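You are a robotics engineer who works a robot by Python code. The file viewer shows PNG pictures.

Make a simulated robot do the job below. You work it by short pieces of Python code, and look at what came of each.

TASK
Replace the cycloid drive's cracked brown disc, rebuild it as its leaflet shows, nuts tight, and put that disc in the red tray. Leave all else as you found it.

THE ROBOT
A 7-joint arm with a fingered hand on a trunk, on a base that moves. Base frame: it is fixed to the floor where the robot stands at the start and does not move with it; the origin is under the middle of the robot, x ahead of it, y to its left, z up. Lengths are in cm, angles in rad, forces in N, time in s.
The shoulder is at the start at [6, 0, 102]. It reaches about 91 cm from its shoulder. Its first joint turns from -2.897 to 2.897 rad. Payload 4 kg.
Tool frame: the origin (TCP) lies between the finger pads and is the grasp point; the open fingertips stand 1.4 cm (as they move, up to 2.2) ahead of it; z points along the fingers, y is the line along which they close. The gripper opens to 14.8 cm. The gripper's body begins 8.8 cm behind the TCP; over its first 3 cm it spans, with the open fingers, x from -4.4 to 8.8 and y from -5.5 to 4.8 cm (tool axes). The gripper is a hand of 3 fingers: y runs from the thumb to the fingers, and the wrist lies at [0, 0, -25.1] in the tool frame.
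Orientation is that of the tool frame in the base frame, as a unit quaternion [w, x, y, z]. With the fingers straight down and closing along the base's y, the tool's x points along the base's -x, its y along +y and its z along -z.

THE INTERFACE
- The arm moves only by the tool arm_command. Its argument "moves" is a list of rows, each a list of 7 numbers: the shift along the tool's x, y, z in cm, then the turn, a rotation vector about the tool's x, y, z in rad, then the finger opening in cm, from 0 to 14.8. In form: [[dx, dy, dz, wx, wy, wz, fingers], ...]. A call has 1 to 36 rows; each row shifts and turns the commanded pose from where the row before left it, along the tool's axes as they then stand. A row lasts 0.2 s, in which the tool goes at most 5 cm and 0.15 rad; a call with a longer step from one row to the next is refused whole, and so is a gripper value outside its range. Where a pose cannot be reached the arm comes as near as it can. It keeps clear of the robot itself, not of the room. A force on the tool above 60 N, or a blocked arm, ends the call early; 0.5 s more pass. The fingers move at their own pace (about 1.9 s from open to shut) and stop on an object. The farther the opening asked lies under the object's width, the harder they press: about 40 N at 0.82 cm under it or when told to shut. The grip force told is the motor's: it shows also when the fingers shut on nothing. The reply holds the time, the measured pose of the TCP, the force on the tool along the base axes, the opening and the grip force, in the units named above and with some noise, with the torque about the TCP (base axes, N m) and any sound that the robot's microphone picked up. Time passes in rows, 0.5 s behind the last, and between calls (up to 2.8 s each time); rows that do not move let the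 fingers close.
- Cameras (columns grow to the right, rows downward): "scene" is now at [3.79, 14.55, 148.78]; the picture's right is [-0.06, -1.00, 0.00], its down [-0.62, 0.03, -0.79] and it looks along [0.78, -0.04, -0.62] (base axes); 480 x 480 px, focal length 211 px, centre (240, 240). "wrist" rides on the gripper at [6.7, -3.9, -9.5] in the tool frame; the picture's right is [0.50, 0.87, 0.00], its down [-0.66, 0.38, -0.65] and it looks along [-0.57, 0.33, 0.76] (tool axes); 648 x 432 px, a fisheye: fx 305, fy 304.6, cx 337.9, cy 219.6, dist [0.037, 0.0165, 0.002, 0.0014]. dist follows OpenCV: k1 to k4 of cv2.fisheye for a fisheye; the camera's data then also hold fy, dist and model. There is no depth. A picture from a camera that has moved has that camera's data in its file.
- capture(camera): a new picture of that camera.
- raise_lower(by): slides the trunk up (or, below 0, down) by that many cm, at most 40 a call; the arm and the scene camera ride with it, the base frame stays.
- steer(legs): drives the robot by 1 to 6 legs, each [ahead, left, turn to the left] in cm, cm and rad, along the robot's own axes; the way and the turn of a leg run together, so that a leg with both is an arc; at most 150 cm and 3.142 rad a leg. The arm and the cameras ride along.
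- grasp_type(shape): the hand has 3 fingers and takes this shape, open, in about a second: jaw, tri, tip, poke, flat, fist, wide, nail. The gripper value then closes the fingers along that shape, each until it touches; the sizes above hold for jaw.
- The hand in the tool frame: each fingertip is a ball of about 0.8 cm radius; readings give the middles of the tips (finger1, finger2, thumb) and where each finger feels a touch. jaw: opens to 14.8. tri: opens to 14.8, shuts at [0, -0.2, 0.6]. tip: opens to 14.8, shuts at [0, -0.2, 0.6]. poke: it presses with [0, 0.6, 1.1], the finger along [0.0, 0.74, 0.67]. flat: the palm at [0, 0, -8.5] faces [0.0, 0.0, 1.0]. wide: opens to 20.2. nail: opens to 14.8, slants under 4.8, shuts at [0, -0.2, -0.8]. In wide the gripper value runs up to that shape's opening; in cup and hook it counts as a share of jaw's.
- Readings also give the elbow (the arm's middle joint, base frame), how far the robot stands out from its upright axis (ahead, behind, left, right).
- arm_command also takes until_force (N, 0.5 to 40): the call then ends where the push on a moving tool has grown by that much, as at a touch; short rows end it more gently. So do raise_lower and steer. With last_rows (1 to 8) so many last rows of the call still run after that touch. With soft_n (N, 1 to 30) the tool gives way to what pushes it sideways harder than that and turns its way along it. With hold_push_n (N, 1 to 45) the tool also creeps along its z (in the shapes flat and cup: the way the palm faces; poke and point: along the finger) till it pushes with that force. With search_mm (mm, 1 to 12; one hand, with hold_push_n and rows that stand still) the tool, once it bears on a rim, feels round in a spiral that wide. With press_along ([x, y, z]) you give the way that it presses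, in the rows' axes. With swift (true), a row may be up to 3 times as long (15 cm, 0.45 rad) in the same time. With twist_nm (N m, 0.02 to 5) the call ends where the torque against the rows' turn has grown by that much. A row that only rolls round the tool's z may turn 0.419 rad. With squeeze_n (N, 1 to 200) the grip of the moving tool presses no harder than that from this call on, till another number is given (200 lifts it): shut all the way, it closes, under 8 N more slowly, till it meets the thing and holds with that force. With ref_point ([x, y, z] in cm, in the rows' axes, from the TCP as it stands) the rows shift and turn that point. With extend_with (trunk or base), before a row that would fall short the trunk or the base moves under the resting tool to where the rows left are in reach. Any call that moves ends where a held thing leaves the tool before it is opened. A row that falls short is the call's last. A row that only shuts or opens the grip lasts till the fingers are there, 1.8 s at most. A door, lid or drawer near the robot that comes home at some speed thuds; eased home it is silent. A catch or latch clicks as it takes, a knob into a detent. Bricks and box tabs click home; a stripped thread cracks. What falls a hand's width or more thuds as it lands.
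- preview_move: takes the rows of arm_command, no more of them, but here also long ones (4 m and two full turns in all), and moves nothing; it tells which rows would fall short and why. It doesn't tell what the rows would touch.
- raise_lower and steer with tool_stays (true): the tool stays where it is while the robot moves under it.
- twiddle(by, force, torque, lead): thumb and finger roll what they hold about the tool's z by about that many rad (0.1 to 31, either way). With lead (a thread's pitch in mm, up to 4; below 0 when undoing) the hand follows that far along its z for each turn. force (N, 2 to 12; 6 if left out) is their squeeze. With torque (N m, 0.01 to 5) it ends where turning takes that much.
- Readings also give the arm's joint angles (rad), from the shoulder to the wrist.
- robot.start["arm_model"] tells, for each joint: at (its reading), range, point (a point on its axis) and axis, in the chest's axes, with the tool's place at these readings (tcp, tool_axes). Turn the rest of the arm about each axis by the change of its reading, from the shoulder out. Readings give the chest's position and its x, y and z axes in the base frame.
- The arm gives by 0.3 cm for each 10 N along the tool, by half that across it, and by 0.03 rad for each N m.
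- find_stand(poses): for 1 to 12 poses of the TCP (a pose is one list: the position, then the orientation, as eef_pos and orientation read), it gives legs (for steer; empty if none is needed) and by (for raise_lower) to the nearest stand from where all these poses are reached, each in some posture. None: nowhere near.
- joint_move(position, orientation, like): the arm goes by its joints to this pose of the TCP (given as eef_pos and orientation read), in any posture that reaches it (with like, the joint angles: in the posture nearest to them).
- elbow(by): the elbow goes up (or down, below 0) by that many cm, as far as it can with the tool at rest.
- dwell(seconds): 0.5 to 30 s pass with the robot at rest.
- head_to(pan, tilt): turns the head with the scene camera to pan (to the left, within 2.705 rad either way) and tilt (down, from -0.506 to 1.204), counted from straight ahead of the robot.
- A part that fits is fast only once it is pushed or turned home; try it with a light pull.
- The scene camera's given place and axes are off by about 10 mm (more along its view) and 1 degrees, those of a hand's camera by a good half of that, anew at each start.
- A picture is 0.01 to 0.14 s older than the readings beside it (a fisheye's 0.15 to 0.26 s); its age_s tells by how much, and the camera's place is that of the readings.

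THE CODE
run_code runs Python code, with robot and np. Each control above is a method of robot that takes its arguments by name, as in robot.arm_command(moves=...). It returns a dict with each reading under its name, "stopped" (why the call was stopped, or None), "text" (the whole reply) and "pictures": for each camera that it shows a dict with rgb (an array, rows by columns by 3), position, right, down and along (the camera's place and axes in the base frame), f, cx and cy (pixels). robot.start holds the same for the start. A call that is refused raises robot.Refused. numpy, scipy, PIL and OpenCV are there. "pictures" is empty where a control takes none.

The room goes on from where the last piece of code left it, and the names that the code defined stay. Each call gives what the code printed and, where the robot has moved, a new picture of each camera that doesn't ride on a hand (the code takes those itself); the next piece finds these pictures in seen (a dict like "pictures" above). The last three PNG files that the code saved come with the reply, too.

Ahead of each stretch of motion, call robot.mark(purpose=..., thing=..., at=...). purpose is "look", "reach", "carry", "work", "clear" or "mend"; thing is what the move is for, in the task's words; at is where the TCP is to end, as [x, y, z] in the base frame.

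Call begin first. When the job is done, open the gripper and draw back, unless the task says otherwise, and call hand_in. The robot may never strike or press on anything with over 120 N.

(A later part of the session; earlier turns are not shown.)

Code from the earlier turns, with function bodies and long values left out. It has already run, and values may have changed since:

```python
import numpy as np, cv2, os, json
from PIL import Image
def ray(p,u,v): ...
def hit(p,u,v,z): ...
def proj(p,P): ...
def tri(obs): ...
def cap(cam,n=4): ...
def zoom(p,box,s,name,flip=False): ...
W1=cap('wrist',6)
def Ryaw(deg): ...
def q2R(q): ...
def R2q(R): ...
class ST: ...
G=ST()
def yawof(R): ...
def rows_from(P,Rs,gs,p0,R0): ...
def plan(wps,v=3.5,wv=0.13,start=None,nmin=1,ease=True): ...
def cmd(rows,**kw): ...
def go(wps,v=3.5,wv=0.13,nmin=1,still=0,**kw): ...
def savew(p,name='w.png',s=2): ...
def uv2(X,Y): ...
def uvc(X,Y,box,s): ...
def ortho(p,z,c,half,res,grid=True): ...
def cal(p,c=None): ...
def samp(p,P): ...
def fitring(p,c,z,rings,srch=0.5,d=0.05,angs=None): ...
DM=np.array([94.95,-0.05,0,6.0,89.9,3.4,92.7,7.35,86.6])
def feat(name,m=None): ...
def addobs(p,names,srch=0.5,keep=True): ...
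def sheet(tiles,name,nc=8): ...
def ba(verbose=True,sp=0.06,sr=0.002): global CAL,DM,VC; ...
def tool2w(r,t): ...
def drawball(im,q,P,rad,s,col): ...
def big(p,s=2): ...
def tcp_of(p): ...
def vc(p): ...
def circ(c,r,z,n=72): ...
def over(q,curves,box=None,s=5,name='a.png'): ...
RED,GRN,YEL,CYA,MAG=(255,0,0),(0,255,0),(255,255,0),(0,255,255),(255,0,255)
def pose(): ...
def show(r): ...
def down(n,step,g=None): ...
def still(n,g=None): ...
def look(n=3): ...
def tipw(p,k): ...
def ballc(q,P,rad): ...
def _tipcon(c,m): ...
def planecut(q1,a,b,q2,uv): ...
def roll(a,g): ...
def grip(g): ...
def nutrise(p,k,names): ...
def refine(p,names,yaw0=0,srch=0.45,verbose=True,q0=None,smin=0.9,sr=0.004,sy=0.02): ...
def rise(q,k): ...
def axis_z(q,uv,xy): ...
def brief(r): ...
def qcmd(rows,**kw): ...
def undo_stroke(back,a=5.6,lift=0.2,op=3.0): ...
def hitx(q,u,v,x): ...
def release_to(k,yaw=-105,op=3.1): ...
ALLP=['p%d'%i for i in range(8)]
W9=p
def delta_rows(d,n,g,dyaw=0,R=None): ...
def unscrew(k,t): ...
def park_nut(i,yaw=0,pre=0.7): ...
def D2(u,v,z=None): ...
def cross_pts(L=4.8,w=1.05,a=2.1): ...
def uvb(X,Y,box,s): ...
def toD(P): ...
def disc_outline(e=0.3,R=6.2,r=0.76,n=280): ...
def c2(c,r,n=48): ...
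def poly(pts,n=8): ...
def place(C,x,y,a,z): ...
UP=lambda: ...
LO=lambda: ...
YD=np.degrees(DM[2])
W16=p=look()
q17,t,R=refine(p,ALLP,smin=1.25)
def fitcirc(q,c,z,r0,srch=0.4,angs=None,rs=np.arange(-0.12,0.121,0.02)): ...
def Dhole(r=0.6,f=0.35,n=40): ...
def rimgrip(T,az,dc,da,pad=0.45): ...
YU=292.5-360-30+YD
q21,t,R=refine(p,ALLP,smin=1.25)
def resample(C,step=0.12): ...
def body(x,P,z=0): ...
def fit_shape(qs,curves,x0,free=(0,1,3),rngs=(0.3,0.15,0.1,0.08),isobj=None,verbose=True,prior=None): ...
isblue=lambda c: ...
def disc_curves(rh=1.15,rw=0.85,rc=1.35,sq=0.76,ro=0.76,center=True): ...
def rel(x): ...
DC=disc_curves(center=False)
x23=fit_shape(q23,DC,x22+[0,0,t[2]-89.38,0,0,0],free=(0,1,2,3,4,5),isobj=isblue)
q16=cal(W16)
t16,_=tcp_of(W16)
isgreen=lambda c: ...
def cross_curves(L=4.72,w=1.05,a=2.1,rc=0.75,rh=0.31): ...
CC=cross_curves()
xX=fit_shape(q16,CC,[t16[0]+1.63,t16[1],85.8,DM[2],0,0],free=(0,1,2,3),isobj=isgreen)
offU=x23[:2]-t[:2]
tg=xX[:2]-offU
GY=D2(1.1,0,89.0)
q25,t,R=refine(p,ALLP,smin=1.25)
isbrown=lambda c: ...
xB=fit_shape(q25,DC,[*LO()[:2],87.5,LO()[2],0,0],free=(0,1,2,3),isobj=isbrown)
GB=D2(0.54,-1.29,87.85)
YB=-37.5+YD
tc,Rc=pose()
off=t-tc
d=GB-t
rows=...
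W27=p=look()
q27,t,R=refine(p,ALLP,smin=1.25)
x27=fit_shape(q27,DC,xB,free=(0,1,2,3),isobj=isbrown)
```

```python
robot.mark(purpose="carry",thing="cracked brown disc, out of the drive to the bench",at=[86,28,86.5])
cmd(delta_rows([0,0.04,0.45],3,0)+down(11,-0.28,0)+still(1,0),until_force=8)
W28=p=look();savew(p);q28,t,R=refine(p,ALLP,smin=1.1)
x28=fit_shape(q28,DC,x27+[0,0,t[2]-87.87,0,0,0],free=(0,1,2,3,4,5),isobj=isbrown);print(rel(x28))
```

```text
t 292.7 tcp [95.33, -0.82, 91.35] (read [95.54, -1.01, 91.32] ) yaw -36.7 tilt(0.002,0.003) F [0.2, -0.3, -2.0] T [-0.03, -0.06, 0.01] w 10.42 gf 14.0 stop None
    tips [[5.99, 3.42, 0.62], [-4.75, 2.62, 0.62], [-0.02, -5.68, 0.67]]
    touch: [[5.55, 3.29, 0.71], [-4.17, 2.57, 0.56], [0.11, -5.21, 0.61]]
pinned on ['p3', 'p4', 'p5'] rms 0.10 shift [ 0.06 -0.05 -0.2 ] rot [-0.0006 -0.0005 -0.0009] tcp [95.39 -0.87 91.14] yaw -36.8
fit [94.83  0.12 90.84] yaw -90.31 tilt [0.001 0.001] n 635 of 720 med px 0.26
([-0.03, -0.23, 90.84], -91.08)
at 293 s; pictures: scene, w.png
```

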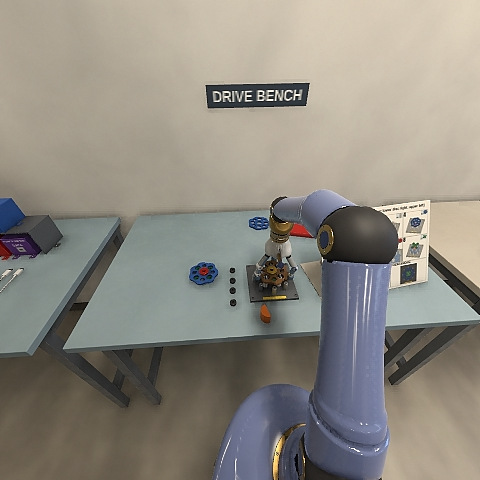

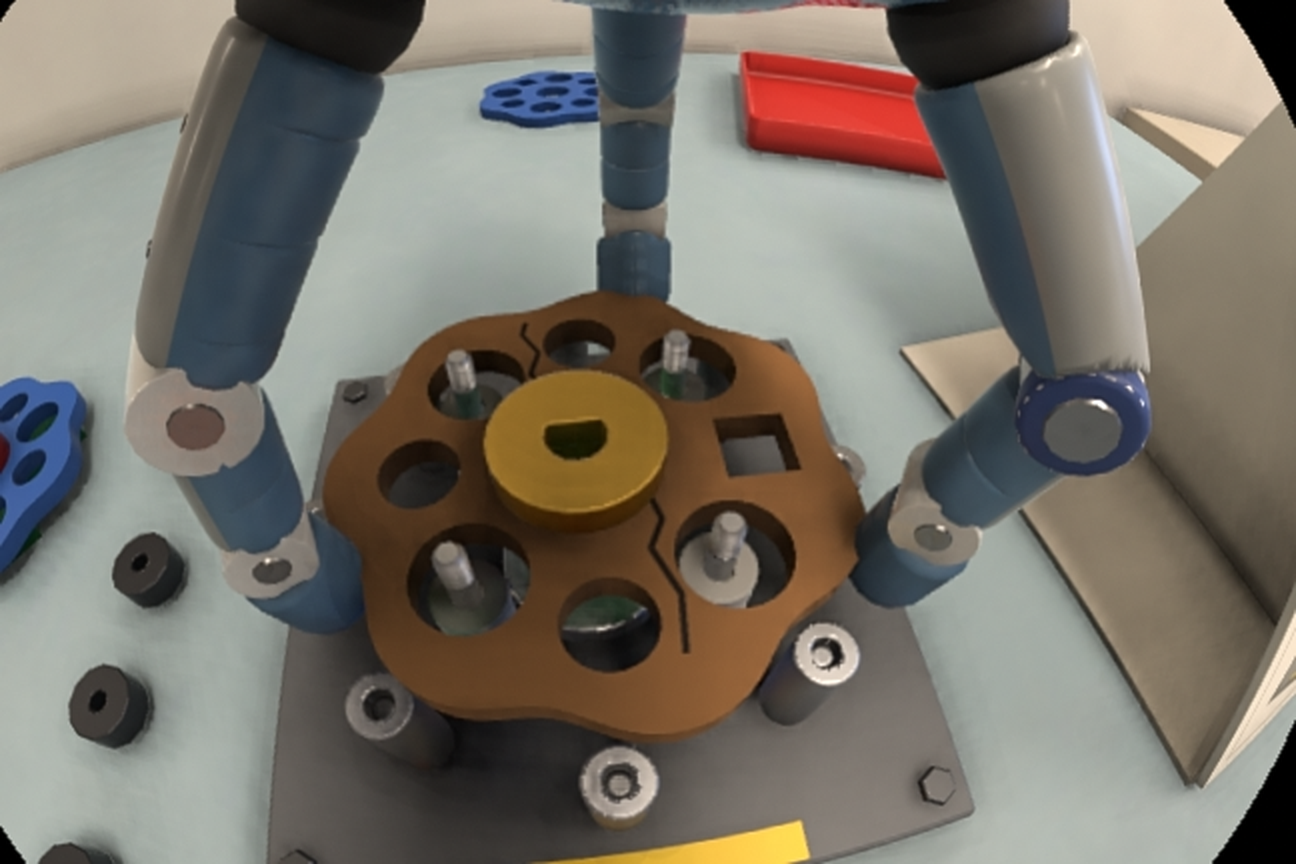

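```python
tc,Rc=pose();PB=np.array([85.5,30.0])
rows=delta_rows([0,0,2.1],3,0)
rows+=plan([([tc[0],tc[1]+0.3,95.0],YB,0),([91,13,95.0],YB,0),([PB[0],PB[1]-1,90.5],YB,0),([PB[0],PB[1],87.1],YB,0)],v=2.4,start=(tc+[0,0,2.1],Rc))
qcmd(rows)
cmd(down(9,0.1,0),until_force=2.5)
W29=p=look();savew(p)
# the spare disc, from the pictures taken on the way
qs=[q17,q21,vc(W9)]
Image.fromarray(np.hstack([ortho(q_,85.75,(132.5,0.5),8,0.04) for q_ in qs])).save('a.png')
```

```text
t 297.1 tcp [85.7, 29.84, 87.21] yaw -36.8 F [-0.5, -0.2, -2.3] T [-0.01, 0.01, -0.01] w 10.4 gf 13.7 j7 -0.12  []
t 299.5 tcp [85.57, 29.94, 86.58] (read [85.81, 29.99, 86.57] ) yaw -36.8 tilt(-0.006,0.001) F [0.0, 0.6, -1.2] T [-0.02, -0.02, -0.01] w 10.4 gf 14.2 stop stopped in row 9: the force on the tool changed by as much as was asked; the commanded pose now lies on the row's line, as far along as the tool got
    tips [[5.95, 3.46, 0.59], [-4.73, 2.71, 0.54], [-0.03, -5.62, 0.62]]
    touch: [[5.43, 3.33, 0.67], [-4.19, 2.57, 0.6], [0.06, -5.07, 0.54]]
    stopped in row 9: the force on the tool changed by as much as was asked; the commanded pose now lies on the row's line, as far along as the tool got
at 299 s; pictures: scene, w.png, a.png
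```

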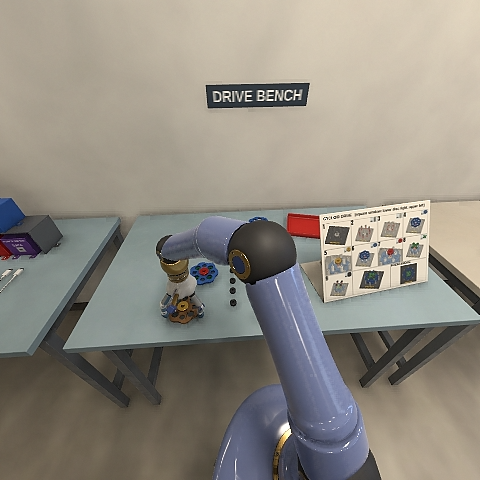

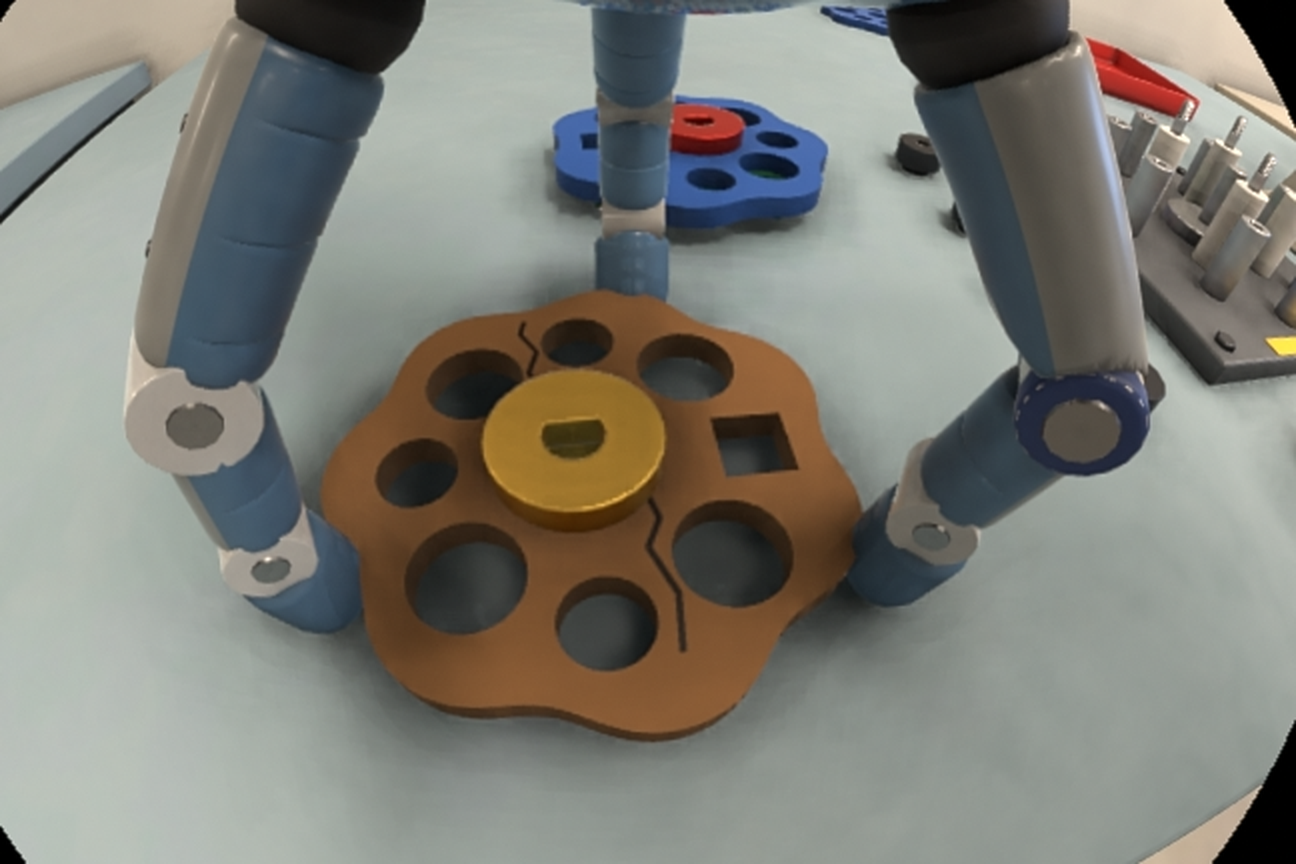

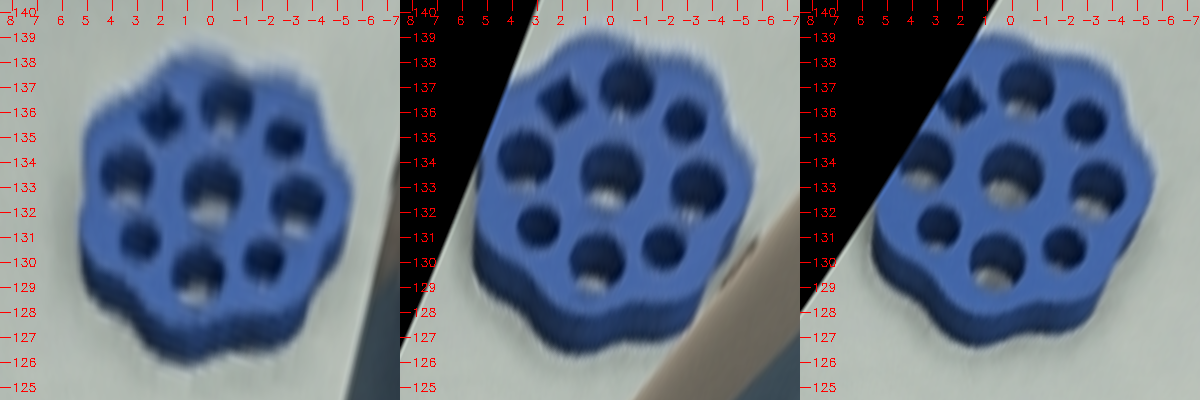

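```python
tc,Rc=pose();G.grip=13.8
robot.mark(purpose="clear",thing="cracked brown disc",at=[tc[0]+1,tc[1]-3,97])
qcmd(grip(13.8)+plan([([tc[0],tc[1],90],YB,13.8),([tc[0]+1,tc[1]-3,97],-32,14.8)],v=2.5)+still(1,14.8))
W30=p=look();savew(p);q30=cal(p)
q1=vc(W1)
def hity(q,u,v,y): d=ray(q,u,v);return q['position']+d*(y-q['position'][1])/d[1]
print([np.round(hity(q1,*uv2(*uv),0),1).tolist() for uv in [(100,517),(160,505),(185,507),(316,612),(335,660),(347,720)]])
xBp=fit_shape(q30,DC,[85.0,31.0,85.75,np.radians(-90.3),0,0],free=(0,1,2,3),isobj=isbrown,rngs=(0.4,0.2,0.1,0.08))
xUp=fit_shape(q30,DC,[100.05,25.85,86.45,np.radians(89),0,0],free=(0,1,3),isobj=isblue,rngs=(0.4,0.2,0.1,0.08))
```

```text
t 302.5 tcp [86.56, 26.62, 96.92] yaw -32.2 F [0.9, -0.7, -0.2] T [0.05, -0.01, -0.02] w 14.69 gf 0.0 j7 -0.297  []
[[56.8, 0.0, 95.1], [59.2, 0.0, 93.1], [60.1, 0.0, 91.8], [61.6, 0.0, 76.6], [60.0, 0.0, 70.4], [56.6, 0.0, 62.3]]
fit [84.98 30.88 85.81] yaw -90.20 tilt [0. 0.] n 685 of 720 med px 0.25
fit [100.18  25.53  86.45] yaw 89.15 tilt [0. 0.] n 565 of 720 med px 0.22
at 303 s; pictures: scene, w.png
```

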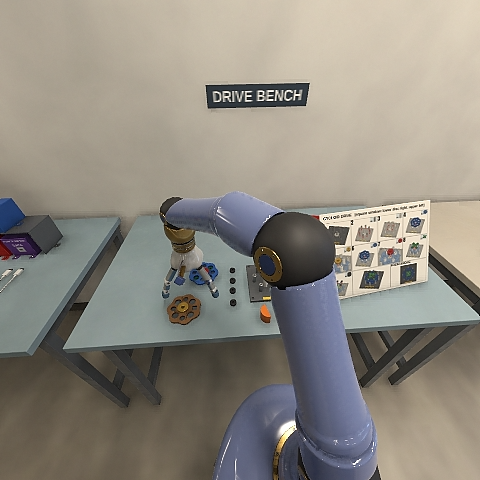

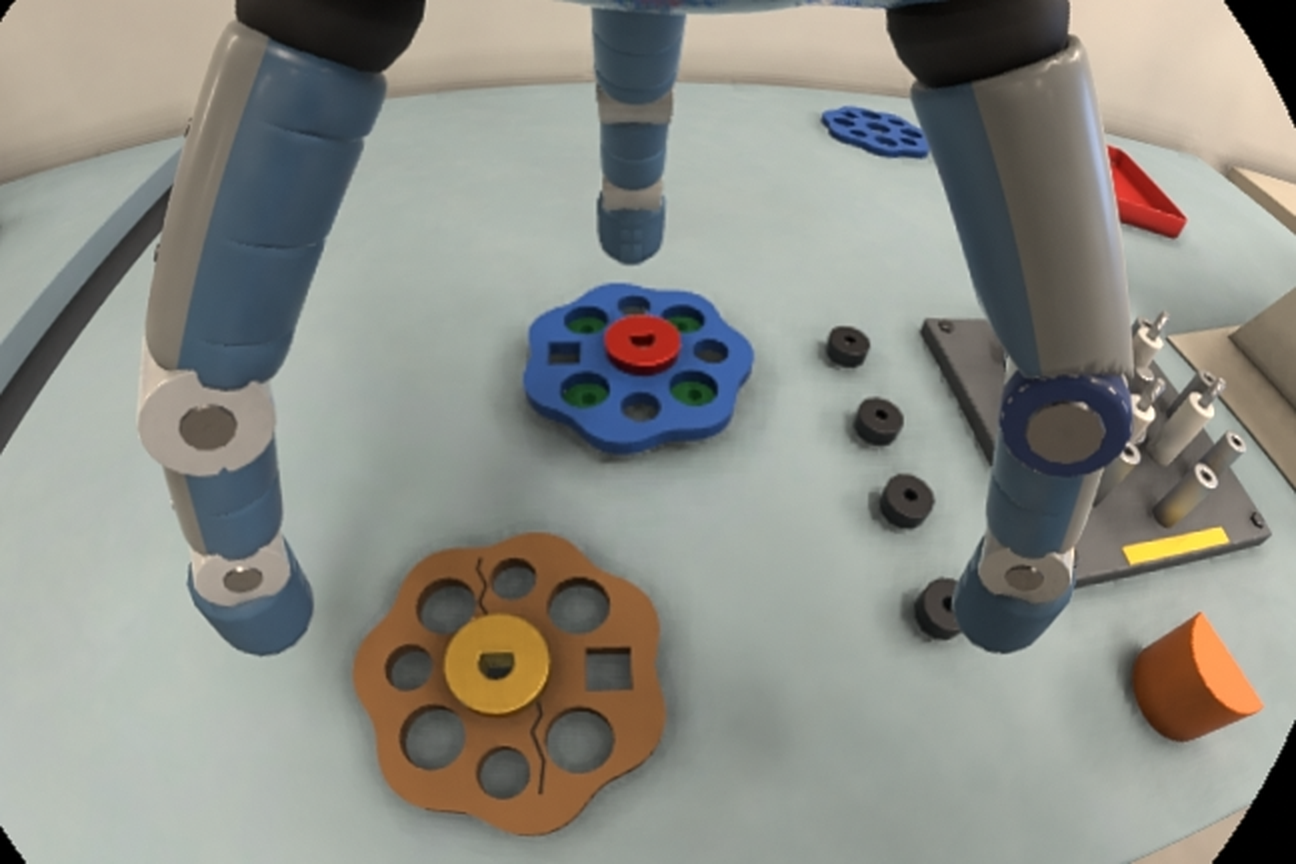

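```python
robot.mark(purpose="reach",thing="spare blue disc",at=[121.7,0.5,87])
r=robot.raise_lower(by=10);G.r=r;brief(r)
r=robot.steer(legs=[[12.2,5.0,0]]);G.r=r;show(r);print(r['robot x, y, heading'],r['chest position'],r['chest axes'],r['joint angles'])
rows=plan([([110,14,101],-30,14.8),([120.5,0.8,91],-30,14.8)],v=3.5)
print(robot.preview_move(moves=rows)['text'])
```

```text
t 304.3 tcp [86.77, 26.72, 106.77] yaw -32.3 F [0.7, 0.2, 0.1] T [-0.02, 0.0, 0.0] w 14.69 gf 0.1 j7 -0.293  []
t 305.9 tcp [98.19, 31.63, 106.9] (read [98.32, 31.53, 106.87] ) yaw -32.3 tilt(0.001,0.002) F [-0.5, -1.1, 0.9] T [-0.02, 0.0, -0.01] w 14.69 gf 0.1 stop None
    tips [[7.08, 4.05, 0.56], [-7.07, 4.09, 0.6], [0.01, -8.15, 0.65]]
[51.59, 4.55, -0.011] [51.52, 4.66, 111.73] [[0.9999, -0.0109, 0.0005], [0.0109, 0.9999, 0.0001], [-0.0005, -0.0001, 1.0]] [-0.321, 0.459, 0.375, 1.522, -0.175, 1.192, -0.293]
every row is in reach
fingertips at the last pose, as now bent (base frame): [[116.6, 7.8, 90.3], [128.9, 0.7, 90.3], [116.6, -6.4, 90.3]]
at 306 s; pictures: scene
```

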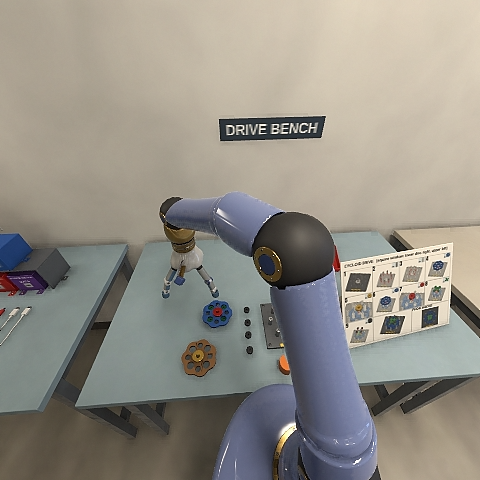

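```python
W31=look();
qcmd(rows+still(2,14.8));print(G.r['joint angles'],G.r['elbow'],G.r['chest position'])
W32=p=look();savew(p);q32=cal(p)
DCc=disc_curves(rc=1.28)
xS=fit_shape(q32,DCc,[133.3,0,85.78,np.radians(35),0,0],free=(0,1,3),isobj=isblue,rngs=(0.6,0.4,0.25,0.15,0.1))
over(q32,[(body(xS,C),YEL) for C in DCc]+[(body(xS,DCc[0],-0.75),RED)],s=7,name='a.png');
```

```text
t 309.2 tcp [120.25, 0.65, 90.87] yaw -30.3 F [0.52, -0.24, -0.27] T [0.0, 0.0, -0.02] w 14.69 gf 0.1 j7 -1.009  []
[0.147, 1.103, 0.241, 0.841, -0.23, 1.218, -1.009] [88.91, 0.68, 123.6] [51.56, 4.67, 111.73]
fit [133.38  -0.19  85.78] yaw 35.44 tilt [0. 0.] n 575 of 787 med px 0.33
at 309 s; pictures: scene, w.png, a.png
```

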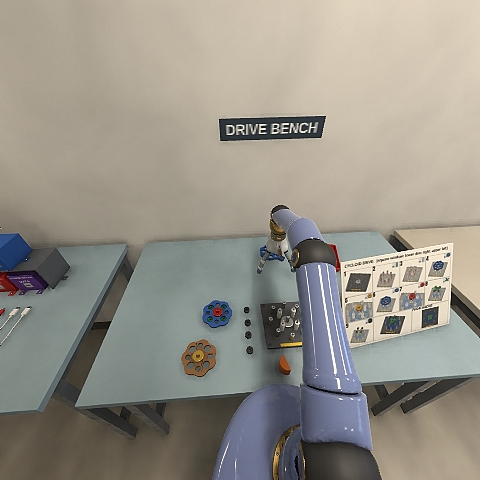

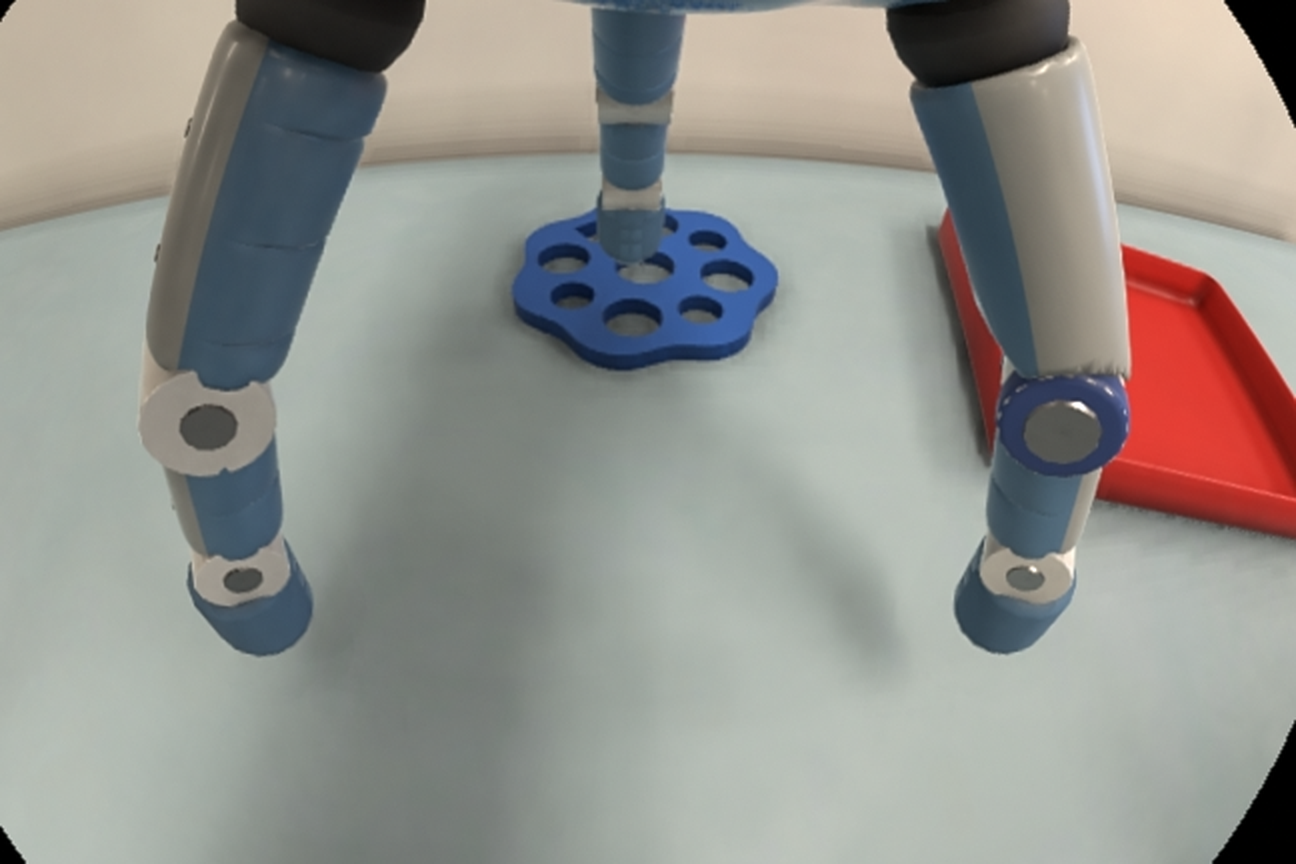

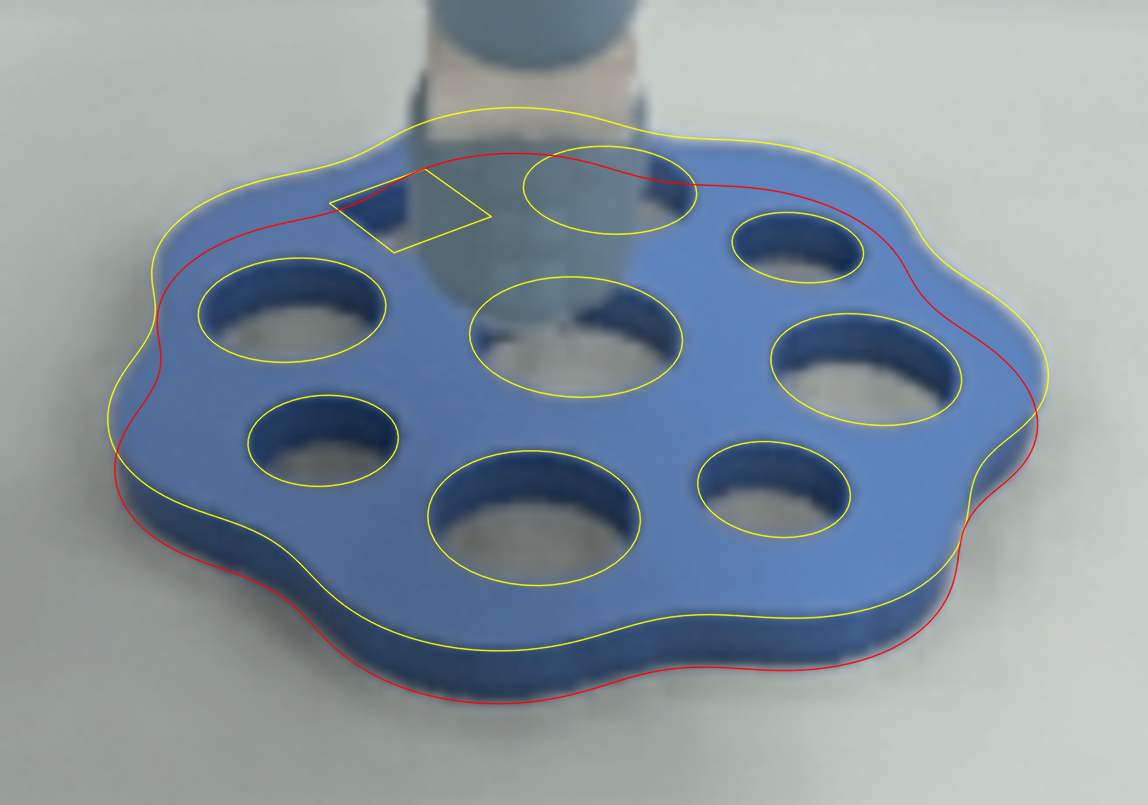

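```python
hole=body(xS,3.5*np.array([[np.cos(3*np.pi/4),np.sin(3*np.pi/4)]]))[0];print(hole)
tg=hole[:2]-[8.3,0]
robot.mark(purpose="reach",thing="near hole of the spare disc",at=[tg[0],tg[1],86.6])
rows=plan([([tg[0],tg[1],88.6],-30,14.8),([tg[0],tg[1],87.5],-30,14.8)],v=0.6,ease=False)+down(6,0.14)+still(1)
cmd(rows,until_force=2.5)
W33=p=look();savew(p);q33=cal(p)
xS=fit_shape(q33,DCc,xS,free=(0,1,3),isobj=isblue,rngs=(0.4,0.25,0.15,0.1))
```

```text
[129.93338385   0.3862391   85.78      ]
t 312.4 tcp [121.98, 0.42, 86.81] (read [122.1, 0.51, 86.78] ) yaw -29.8 tilt(-0.001,-0.001) F [0.1, 0.5, -0.1] T [0.0, -0.02, 0.01] w 14.69 gf 0.0 stop None
    tips [[7.08, 4.05, 0.56], [-7.07, 4.09, 0.6], [0.01, -8.15, 0.65]]
fit [133.36  -0.15  85.78] yaw 35.46 tilt [0. 0.] n 447 of 787 med px 0.36
at 312 s; pictures: scene, w.png
```

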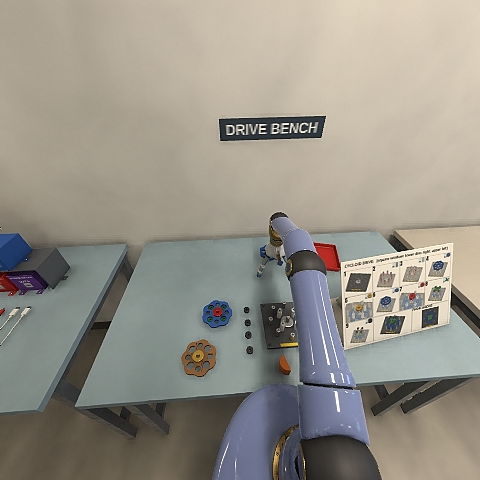

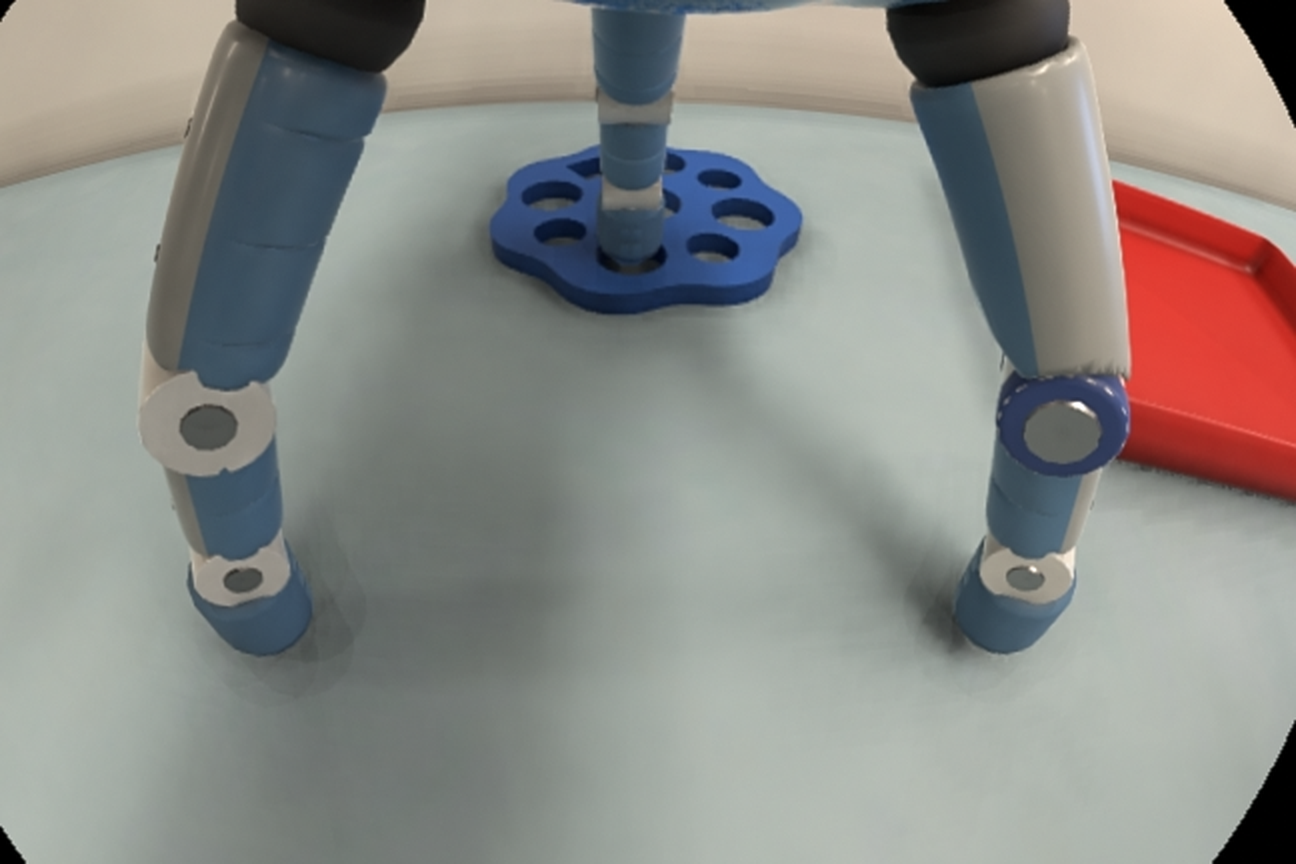

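```python
robot.mark(purpose="work",thing="slide the spare disc within reach",at=[108.6,3.0,86.65])
tc,Rc=pose()
rows=plan([([tc[0]-0.6,tc[1],86.66],-30,14.8),([115,1.6,86.66],-30,13),([108.6,3.0,86.66],-30,11.2)],v=1.0)+still(2,11.2)
cmd(rows)
W34=p=look();savew(p);q34=cal(p)
```

```text
t 316.1 tcp [108.47, 2.98, 86.39] (read [108.59, 2.99, 86.44] ) yaw -29.9 tilt(0.005,0.002) F [0.3, -0.7, 0.6] T [0.04, -0.05, 0.01] w 11.32 gf 0.1 stop None
    tips [[5.63, 3.25, 0.48], [-5.54, 3.19, 0.57], [0.02, -6.41, 0.61]]
    mean force: [-0.23, 0.07, -0.07]
at 316 s; pictures: scene, w.png
```

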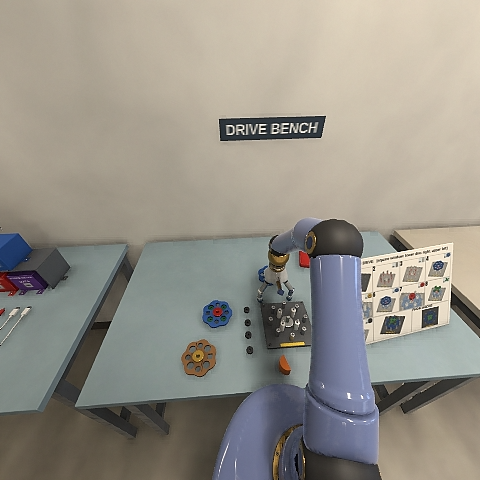

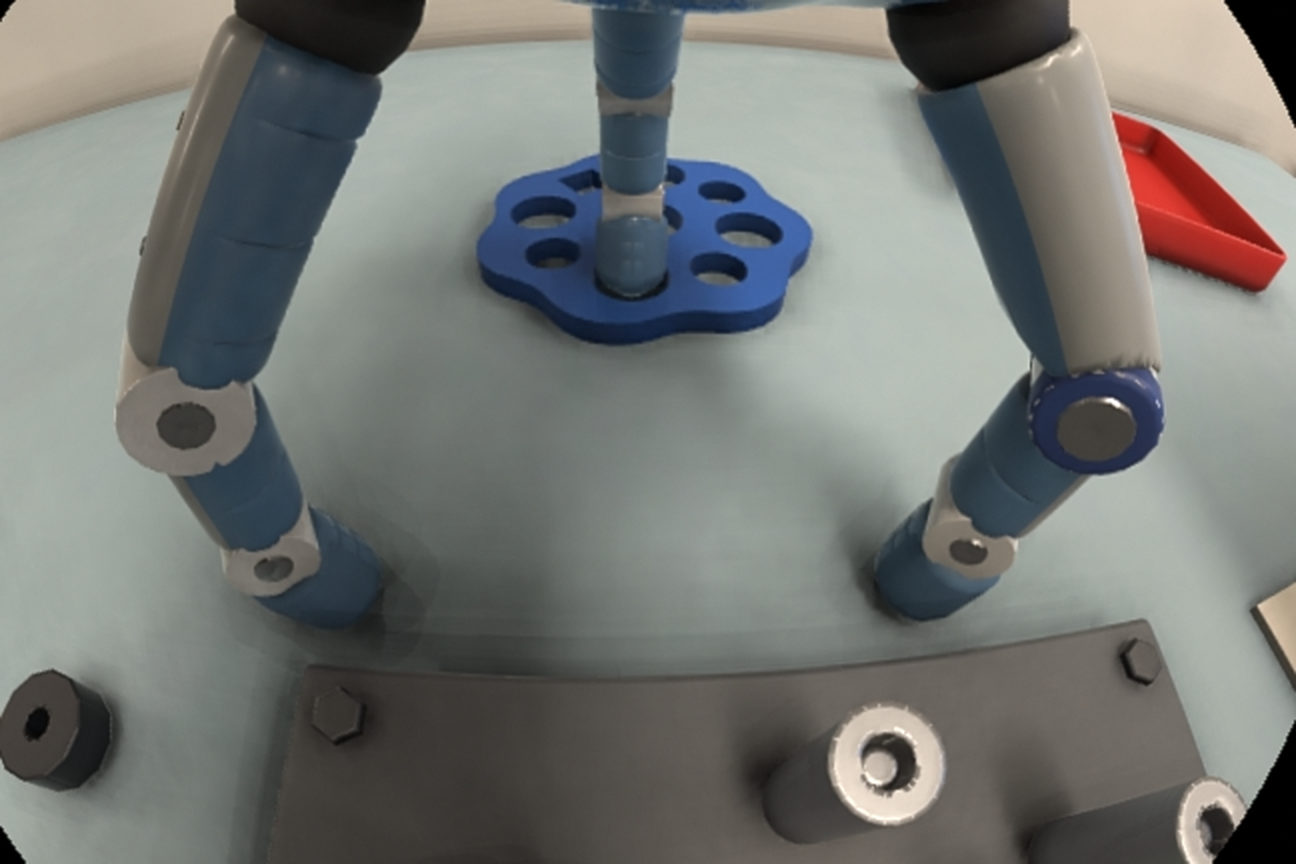

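```python
xS=fit_shape(q34,DCc,[118.5,2.4,85.78,np.radians(33),0,0],free=(0,1,3),isobj=isblue,rngs=(0.6,0.4,0.25,0.15,0.1))
isyel=lambda c:(c[:,0]>1.15*c[:,1])&(c[:,1]>1.6*c[:,2])&(c[:,1]>0.62*c[:,0])
CAMC=[c2((0,0),1.8,96),Dhole(0.63,0.37)]
xY=fit_shape(q30,CAMC,[85.0,31.18,86.66,0,0,0],free=(0,1,3),isobj=isyel,rngs=(0.25,0.15,0.1,0.08))
robot.mark(purpose="reach",thing="yellow cam in the brown disc",at=[xY[0],xY[1],87.2])
tc,Rc=pose();G.grip=11.2
rows=delta_rows([0.1,0,1.4],2,11.2)
rows+=plan([([tc[0]+0.5,tc[1]+1,92],-36,11.2),([103,18,95.5],-72,6),([88,29.5,94],-122,4.3),([xY[0],xY[1],90.2],-135,4.3)],v=3.2,wv=0.145,start=(tc+[0.1,0,1.4],Rc))+still(2,4.3)
qcmd(rows)
W35=p=look();savew(p);q35=cal(p);t35,R35=tcp_of(p)
xBp=fit_shape(q35,DC,xBp,free=(0,1,2,3),isobj=isbrown,rngs=(0.4,0.2,0.1,0.08))
xY=fit_shape(q35,CAMC,np.r_[xBp[:2]+[0,0.3],xBp[2]+0.87,0,0,0],free=(0,1,3),isobj=isyel,rngs=(0.25,0.15,0.1,0.08))
over(q35,[(body(xBp,C),CYA) for C in DC]+[(body(xY,C),RED) for C in CAMC],s=5,name='a.png');
```

```text
fit [118.07   2.49  85.78] yaw 36.46 tilt [0. 0.] n 380 of 787 med px 0.47
fit [84.98 31.13 86.66] yaw 9.08 tilt [0. 0.] n 125 of 126 med px 0.17
t 320.2 tcp [85.01, 31.14, 90.27] yaw -135.1 F [0.07, -0.05, -0.56] T [0.01, 0.02, 0.01] w 4.18 gf 0.0 j7 1.499  []
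fit [85.02 31.02 85.47] yaw -90.42 tilt [0. 0.] n 532 of 720 med px 0.22
fit [85.04 31.3  86.34] yaw -0.50 tilt [0. 0.] n 124 of 126 med px 0.19
at 320 s; pictures: scene, w.png, a.png
```

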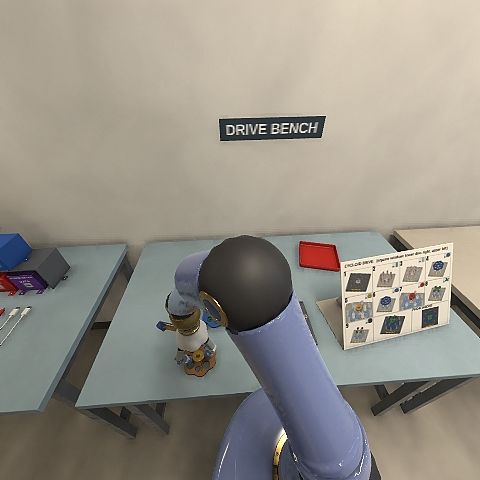

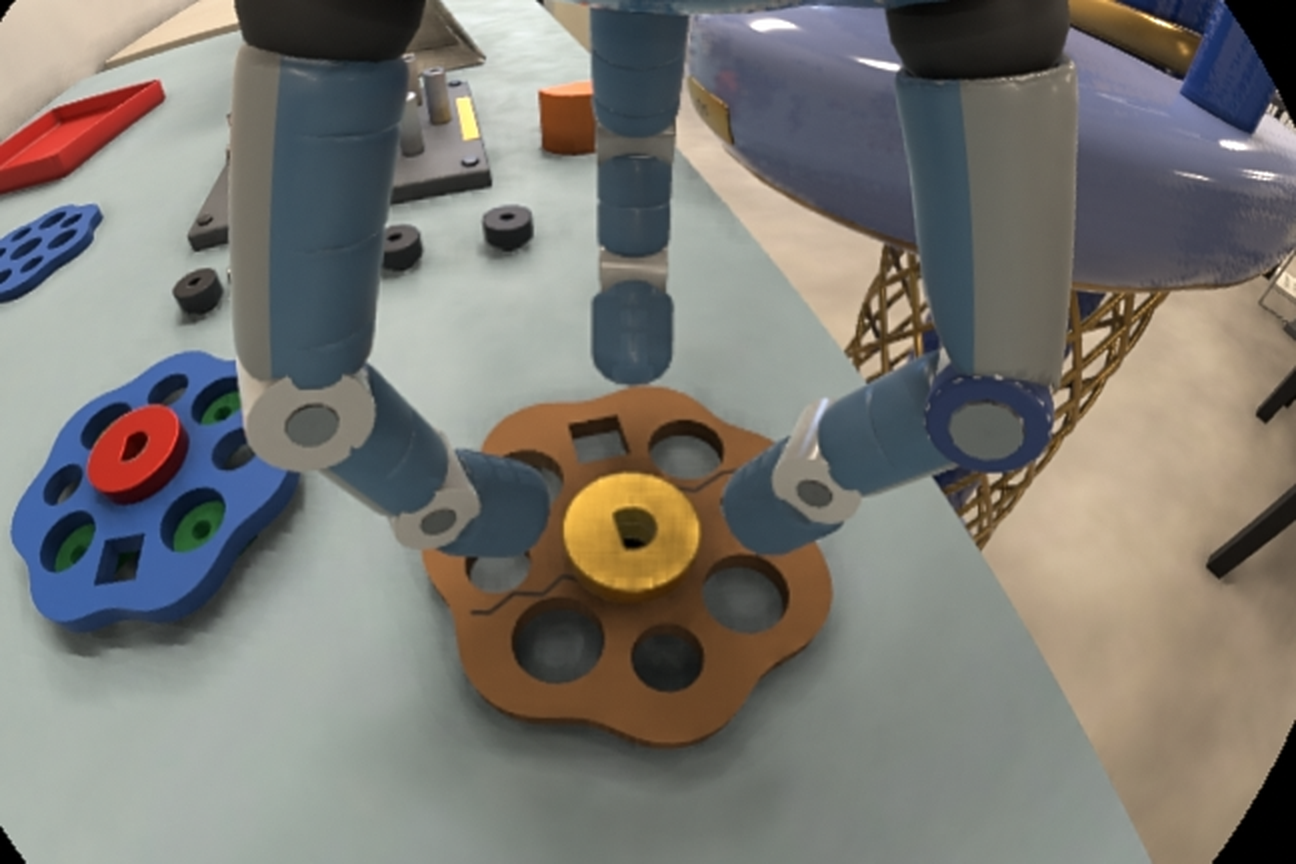

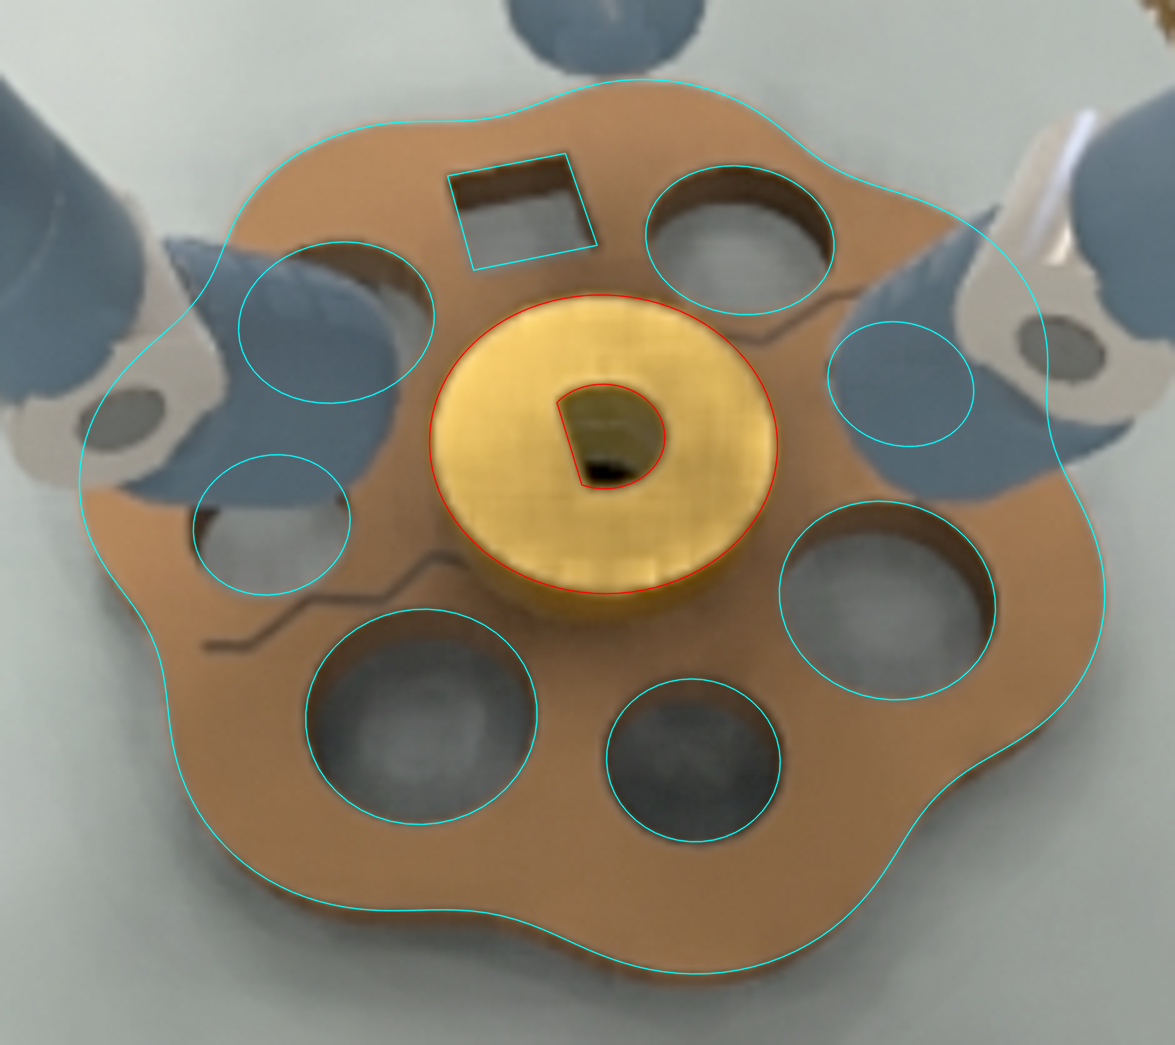

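```python
d=np.r_[xY[:2],87.3]-t35
rows=delta_rows([d[0],d[1],-0.8],1,4.3)+delta_rows([0,0,d[2]+0.8],5,4.3)+down(8,0.08,4.3)
cmd(rows,until_force=2.5)
cmd(still(1,4.3)+grip(0)+still(3,0),hold_push_n=4,squeeze_n=10)
W36=p=look();savew(p);q36=cal(p)
```

```text
t 322.9 tcp [85.15, 31.57, 87.38] (read [85.26, 31.46, 87.28] ) yaw -135.0 tilt(-0.000,0.003) F [0.8, 0.1, 1.1] T [-0.02, -0.03, -0.02] w 4.25 gf 0.0 stop stopped in row 10: the force on the tool changed by as much as was asked; the commanded pose now lies on the row's line, as far along as the tool got
    tips [[2.6, 1.49, 0.59], [-2.56, 1.51, 0.51], [0.02, -2.92, 0.58]]
    touch: [-, [-2.52, 1.35, 1.54], -]
    stopped in row 10: the force on the tool changed by as much as was asked; the commanded pose now lies on the row's line, as far along as the tool got
t 324.6 tcp [85.13, 31.59, 87.35] (read [85.23, 31.49, 87.26] ) yaw -135.0 tilt(-0.001,0.005) F [-0.9, 0.9, 3.4] T [0.01, 0.04, 0.0] w 3.15 gf 10.4 stop None
    tips [[1.87, 1.06, 0.58], [-2.12, 1.12, 0.44], [0.01, -2.18, 0.61]]
    mean force: [-0.33, -0.06, 2.82]
    touch: [[1.46, 0.89, 0.67], [-1.56, 0.9, 0.85], [-0.13, -1.67, 0.69]]
at 325 s; pictures: scene, w.png
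```

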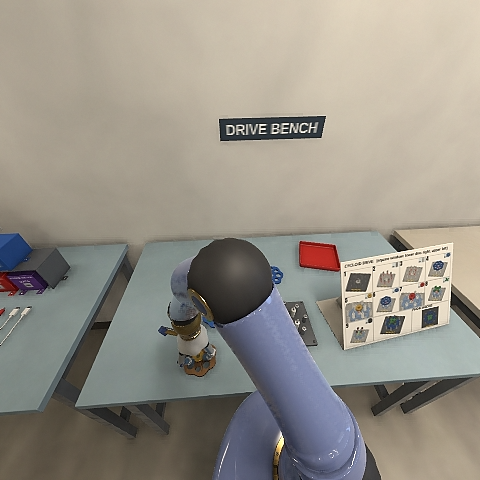

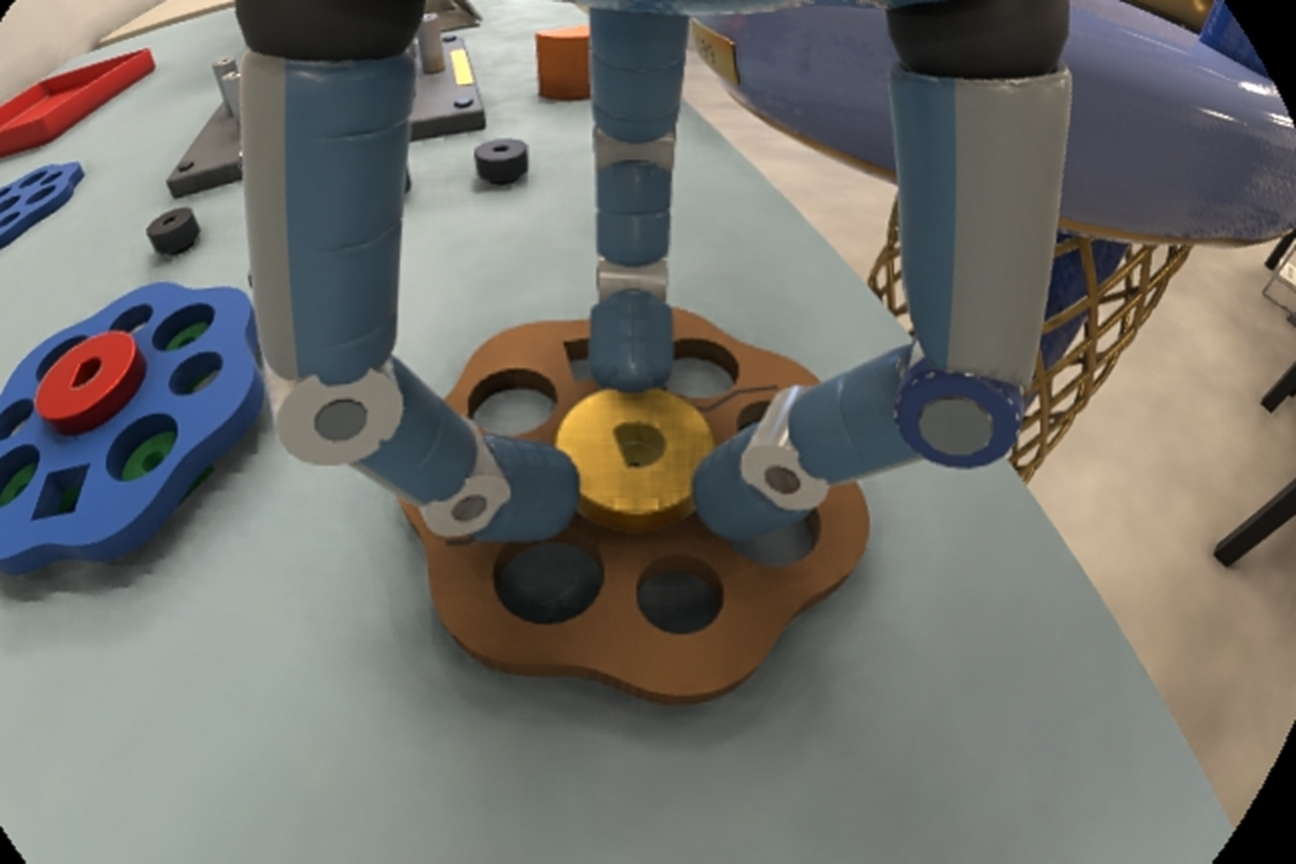

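```python
robot.mark(purpose="carry",thing="yellow cam into the new disc",at=[118.3,2.3,87.3])
cmd(down(3,-0.2,0)+down(3,-0.5,0)+still(1,0))
W37=p=look();savew(p);q37=cal(p)
```

```text
t 326.2 tcp [85.25, 31.29, 89.33] (read [85.31, 31.2, 89.21] ) yaw -134.9 tilt(-0.000,0.005) F [-0.1, -0.4, -1.0] T [0.0, -0.01, -0.01] w 2.81 gf 10.3 stop None
    tips [[1.65, 0.92, 0.45], [-1.68, 1.06, 0.41], [0.06, -1.81, 0.46]]
    touch: [[1.44, 0.8, 1.35], [-1.76, 0.65, 1.28], [-0.19, -1.95, 1.3]]
at 326 s; pictures: scene, w.png
```

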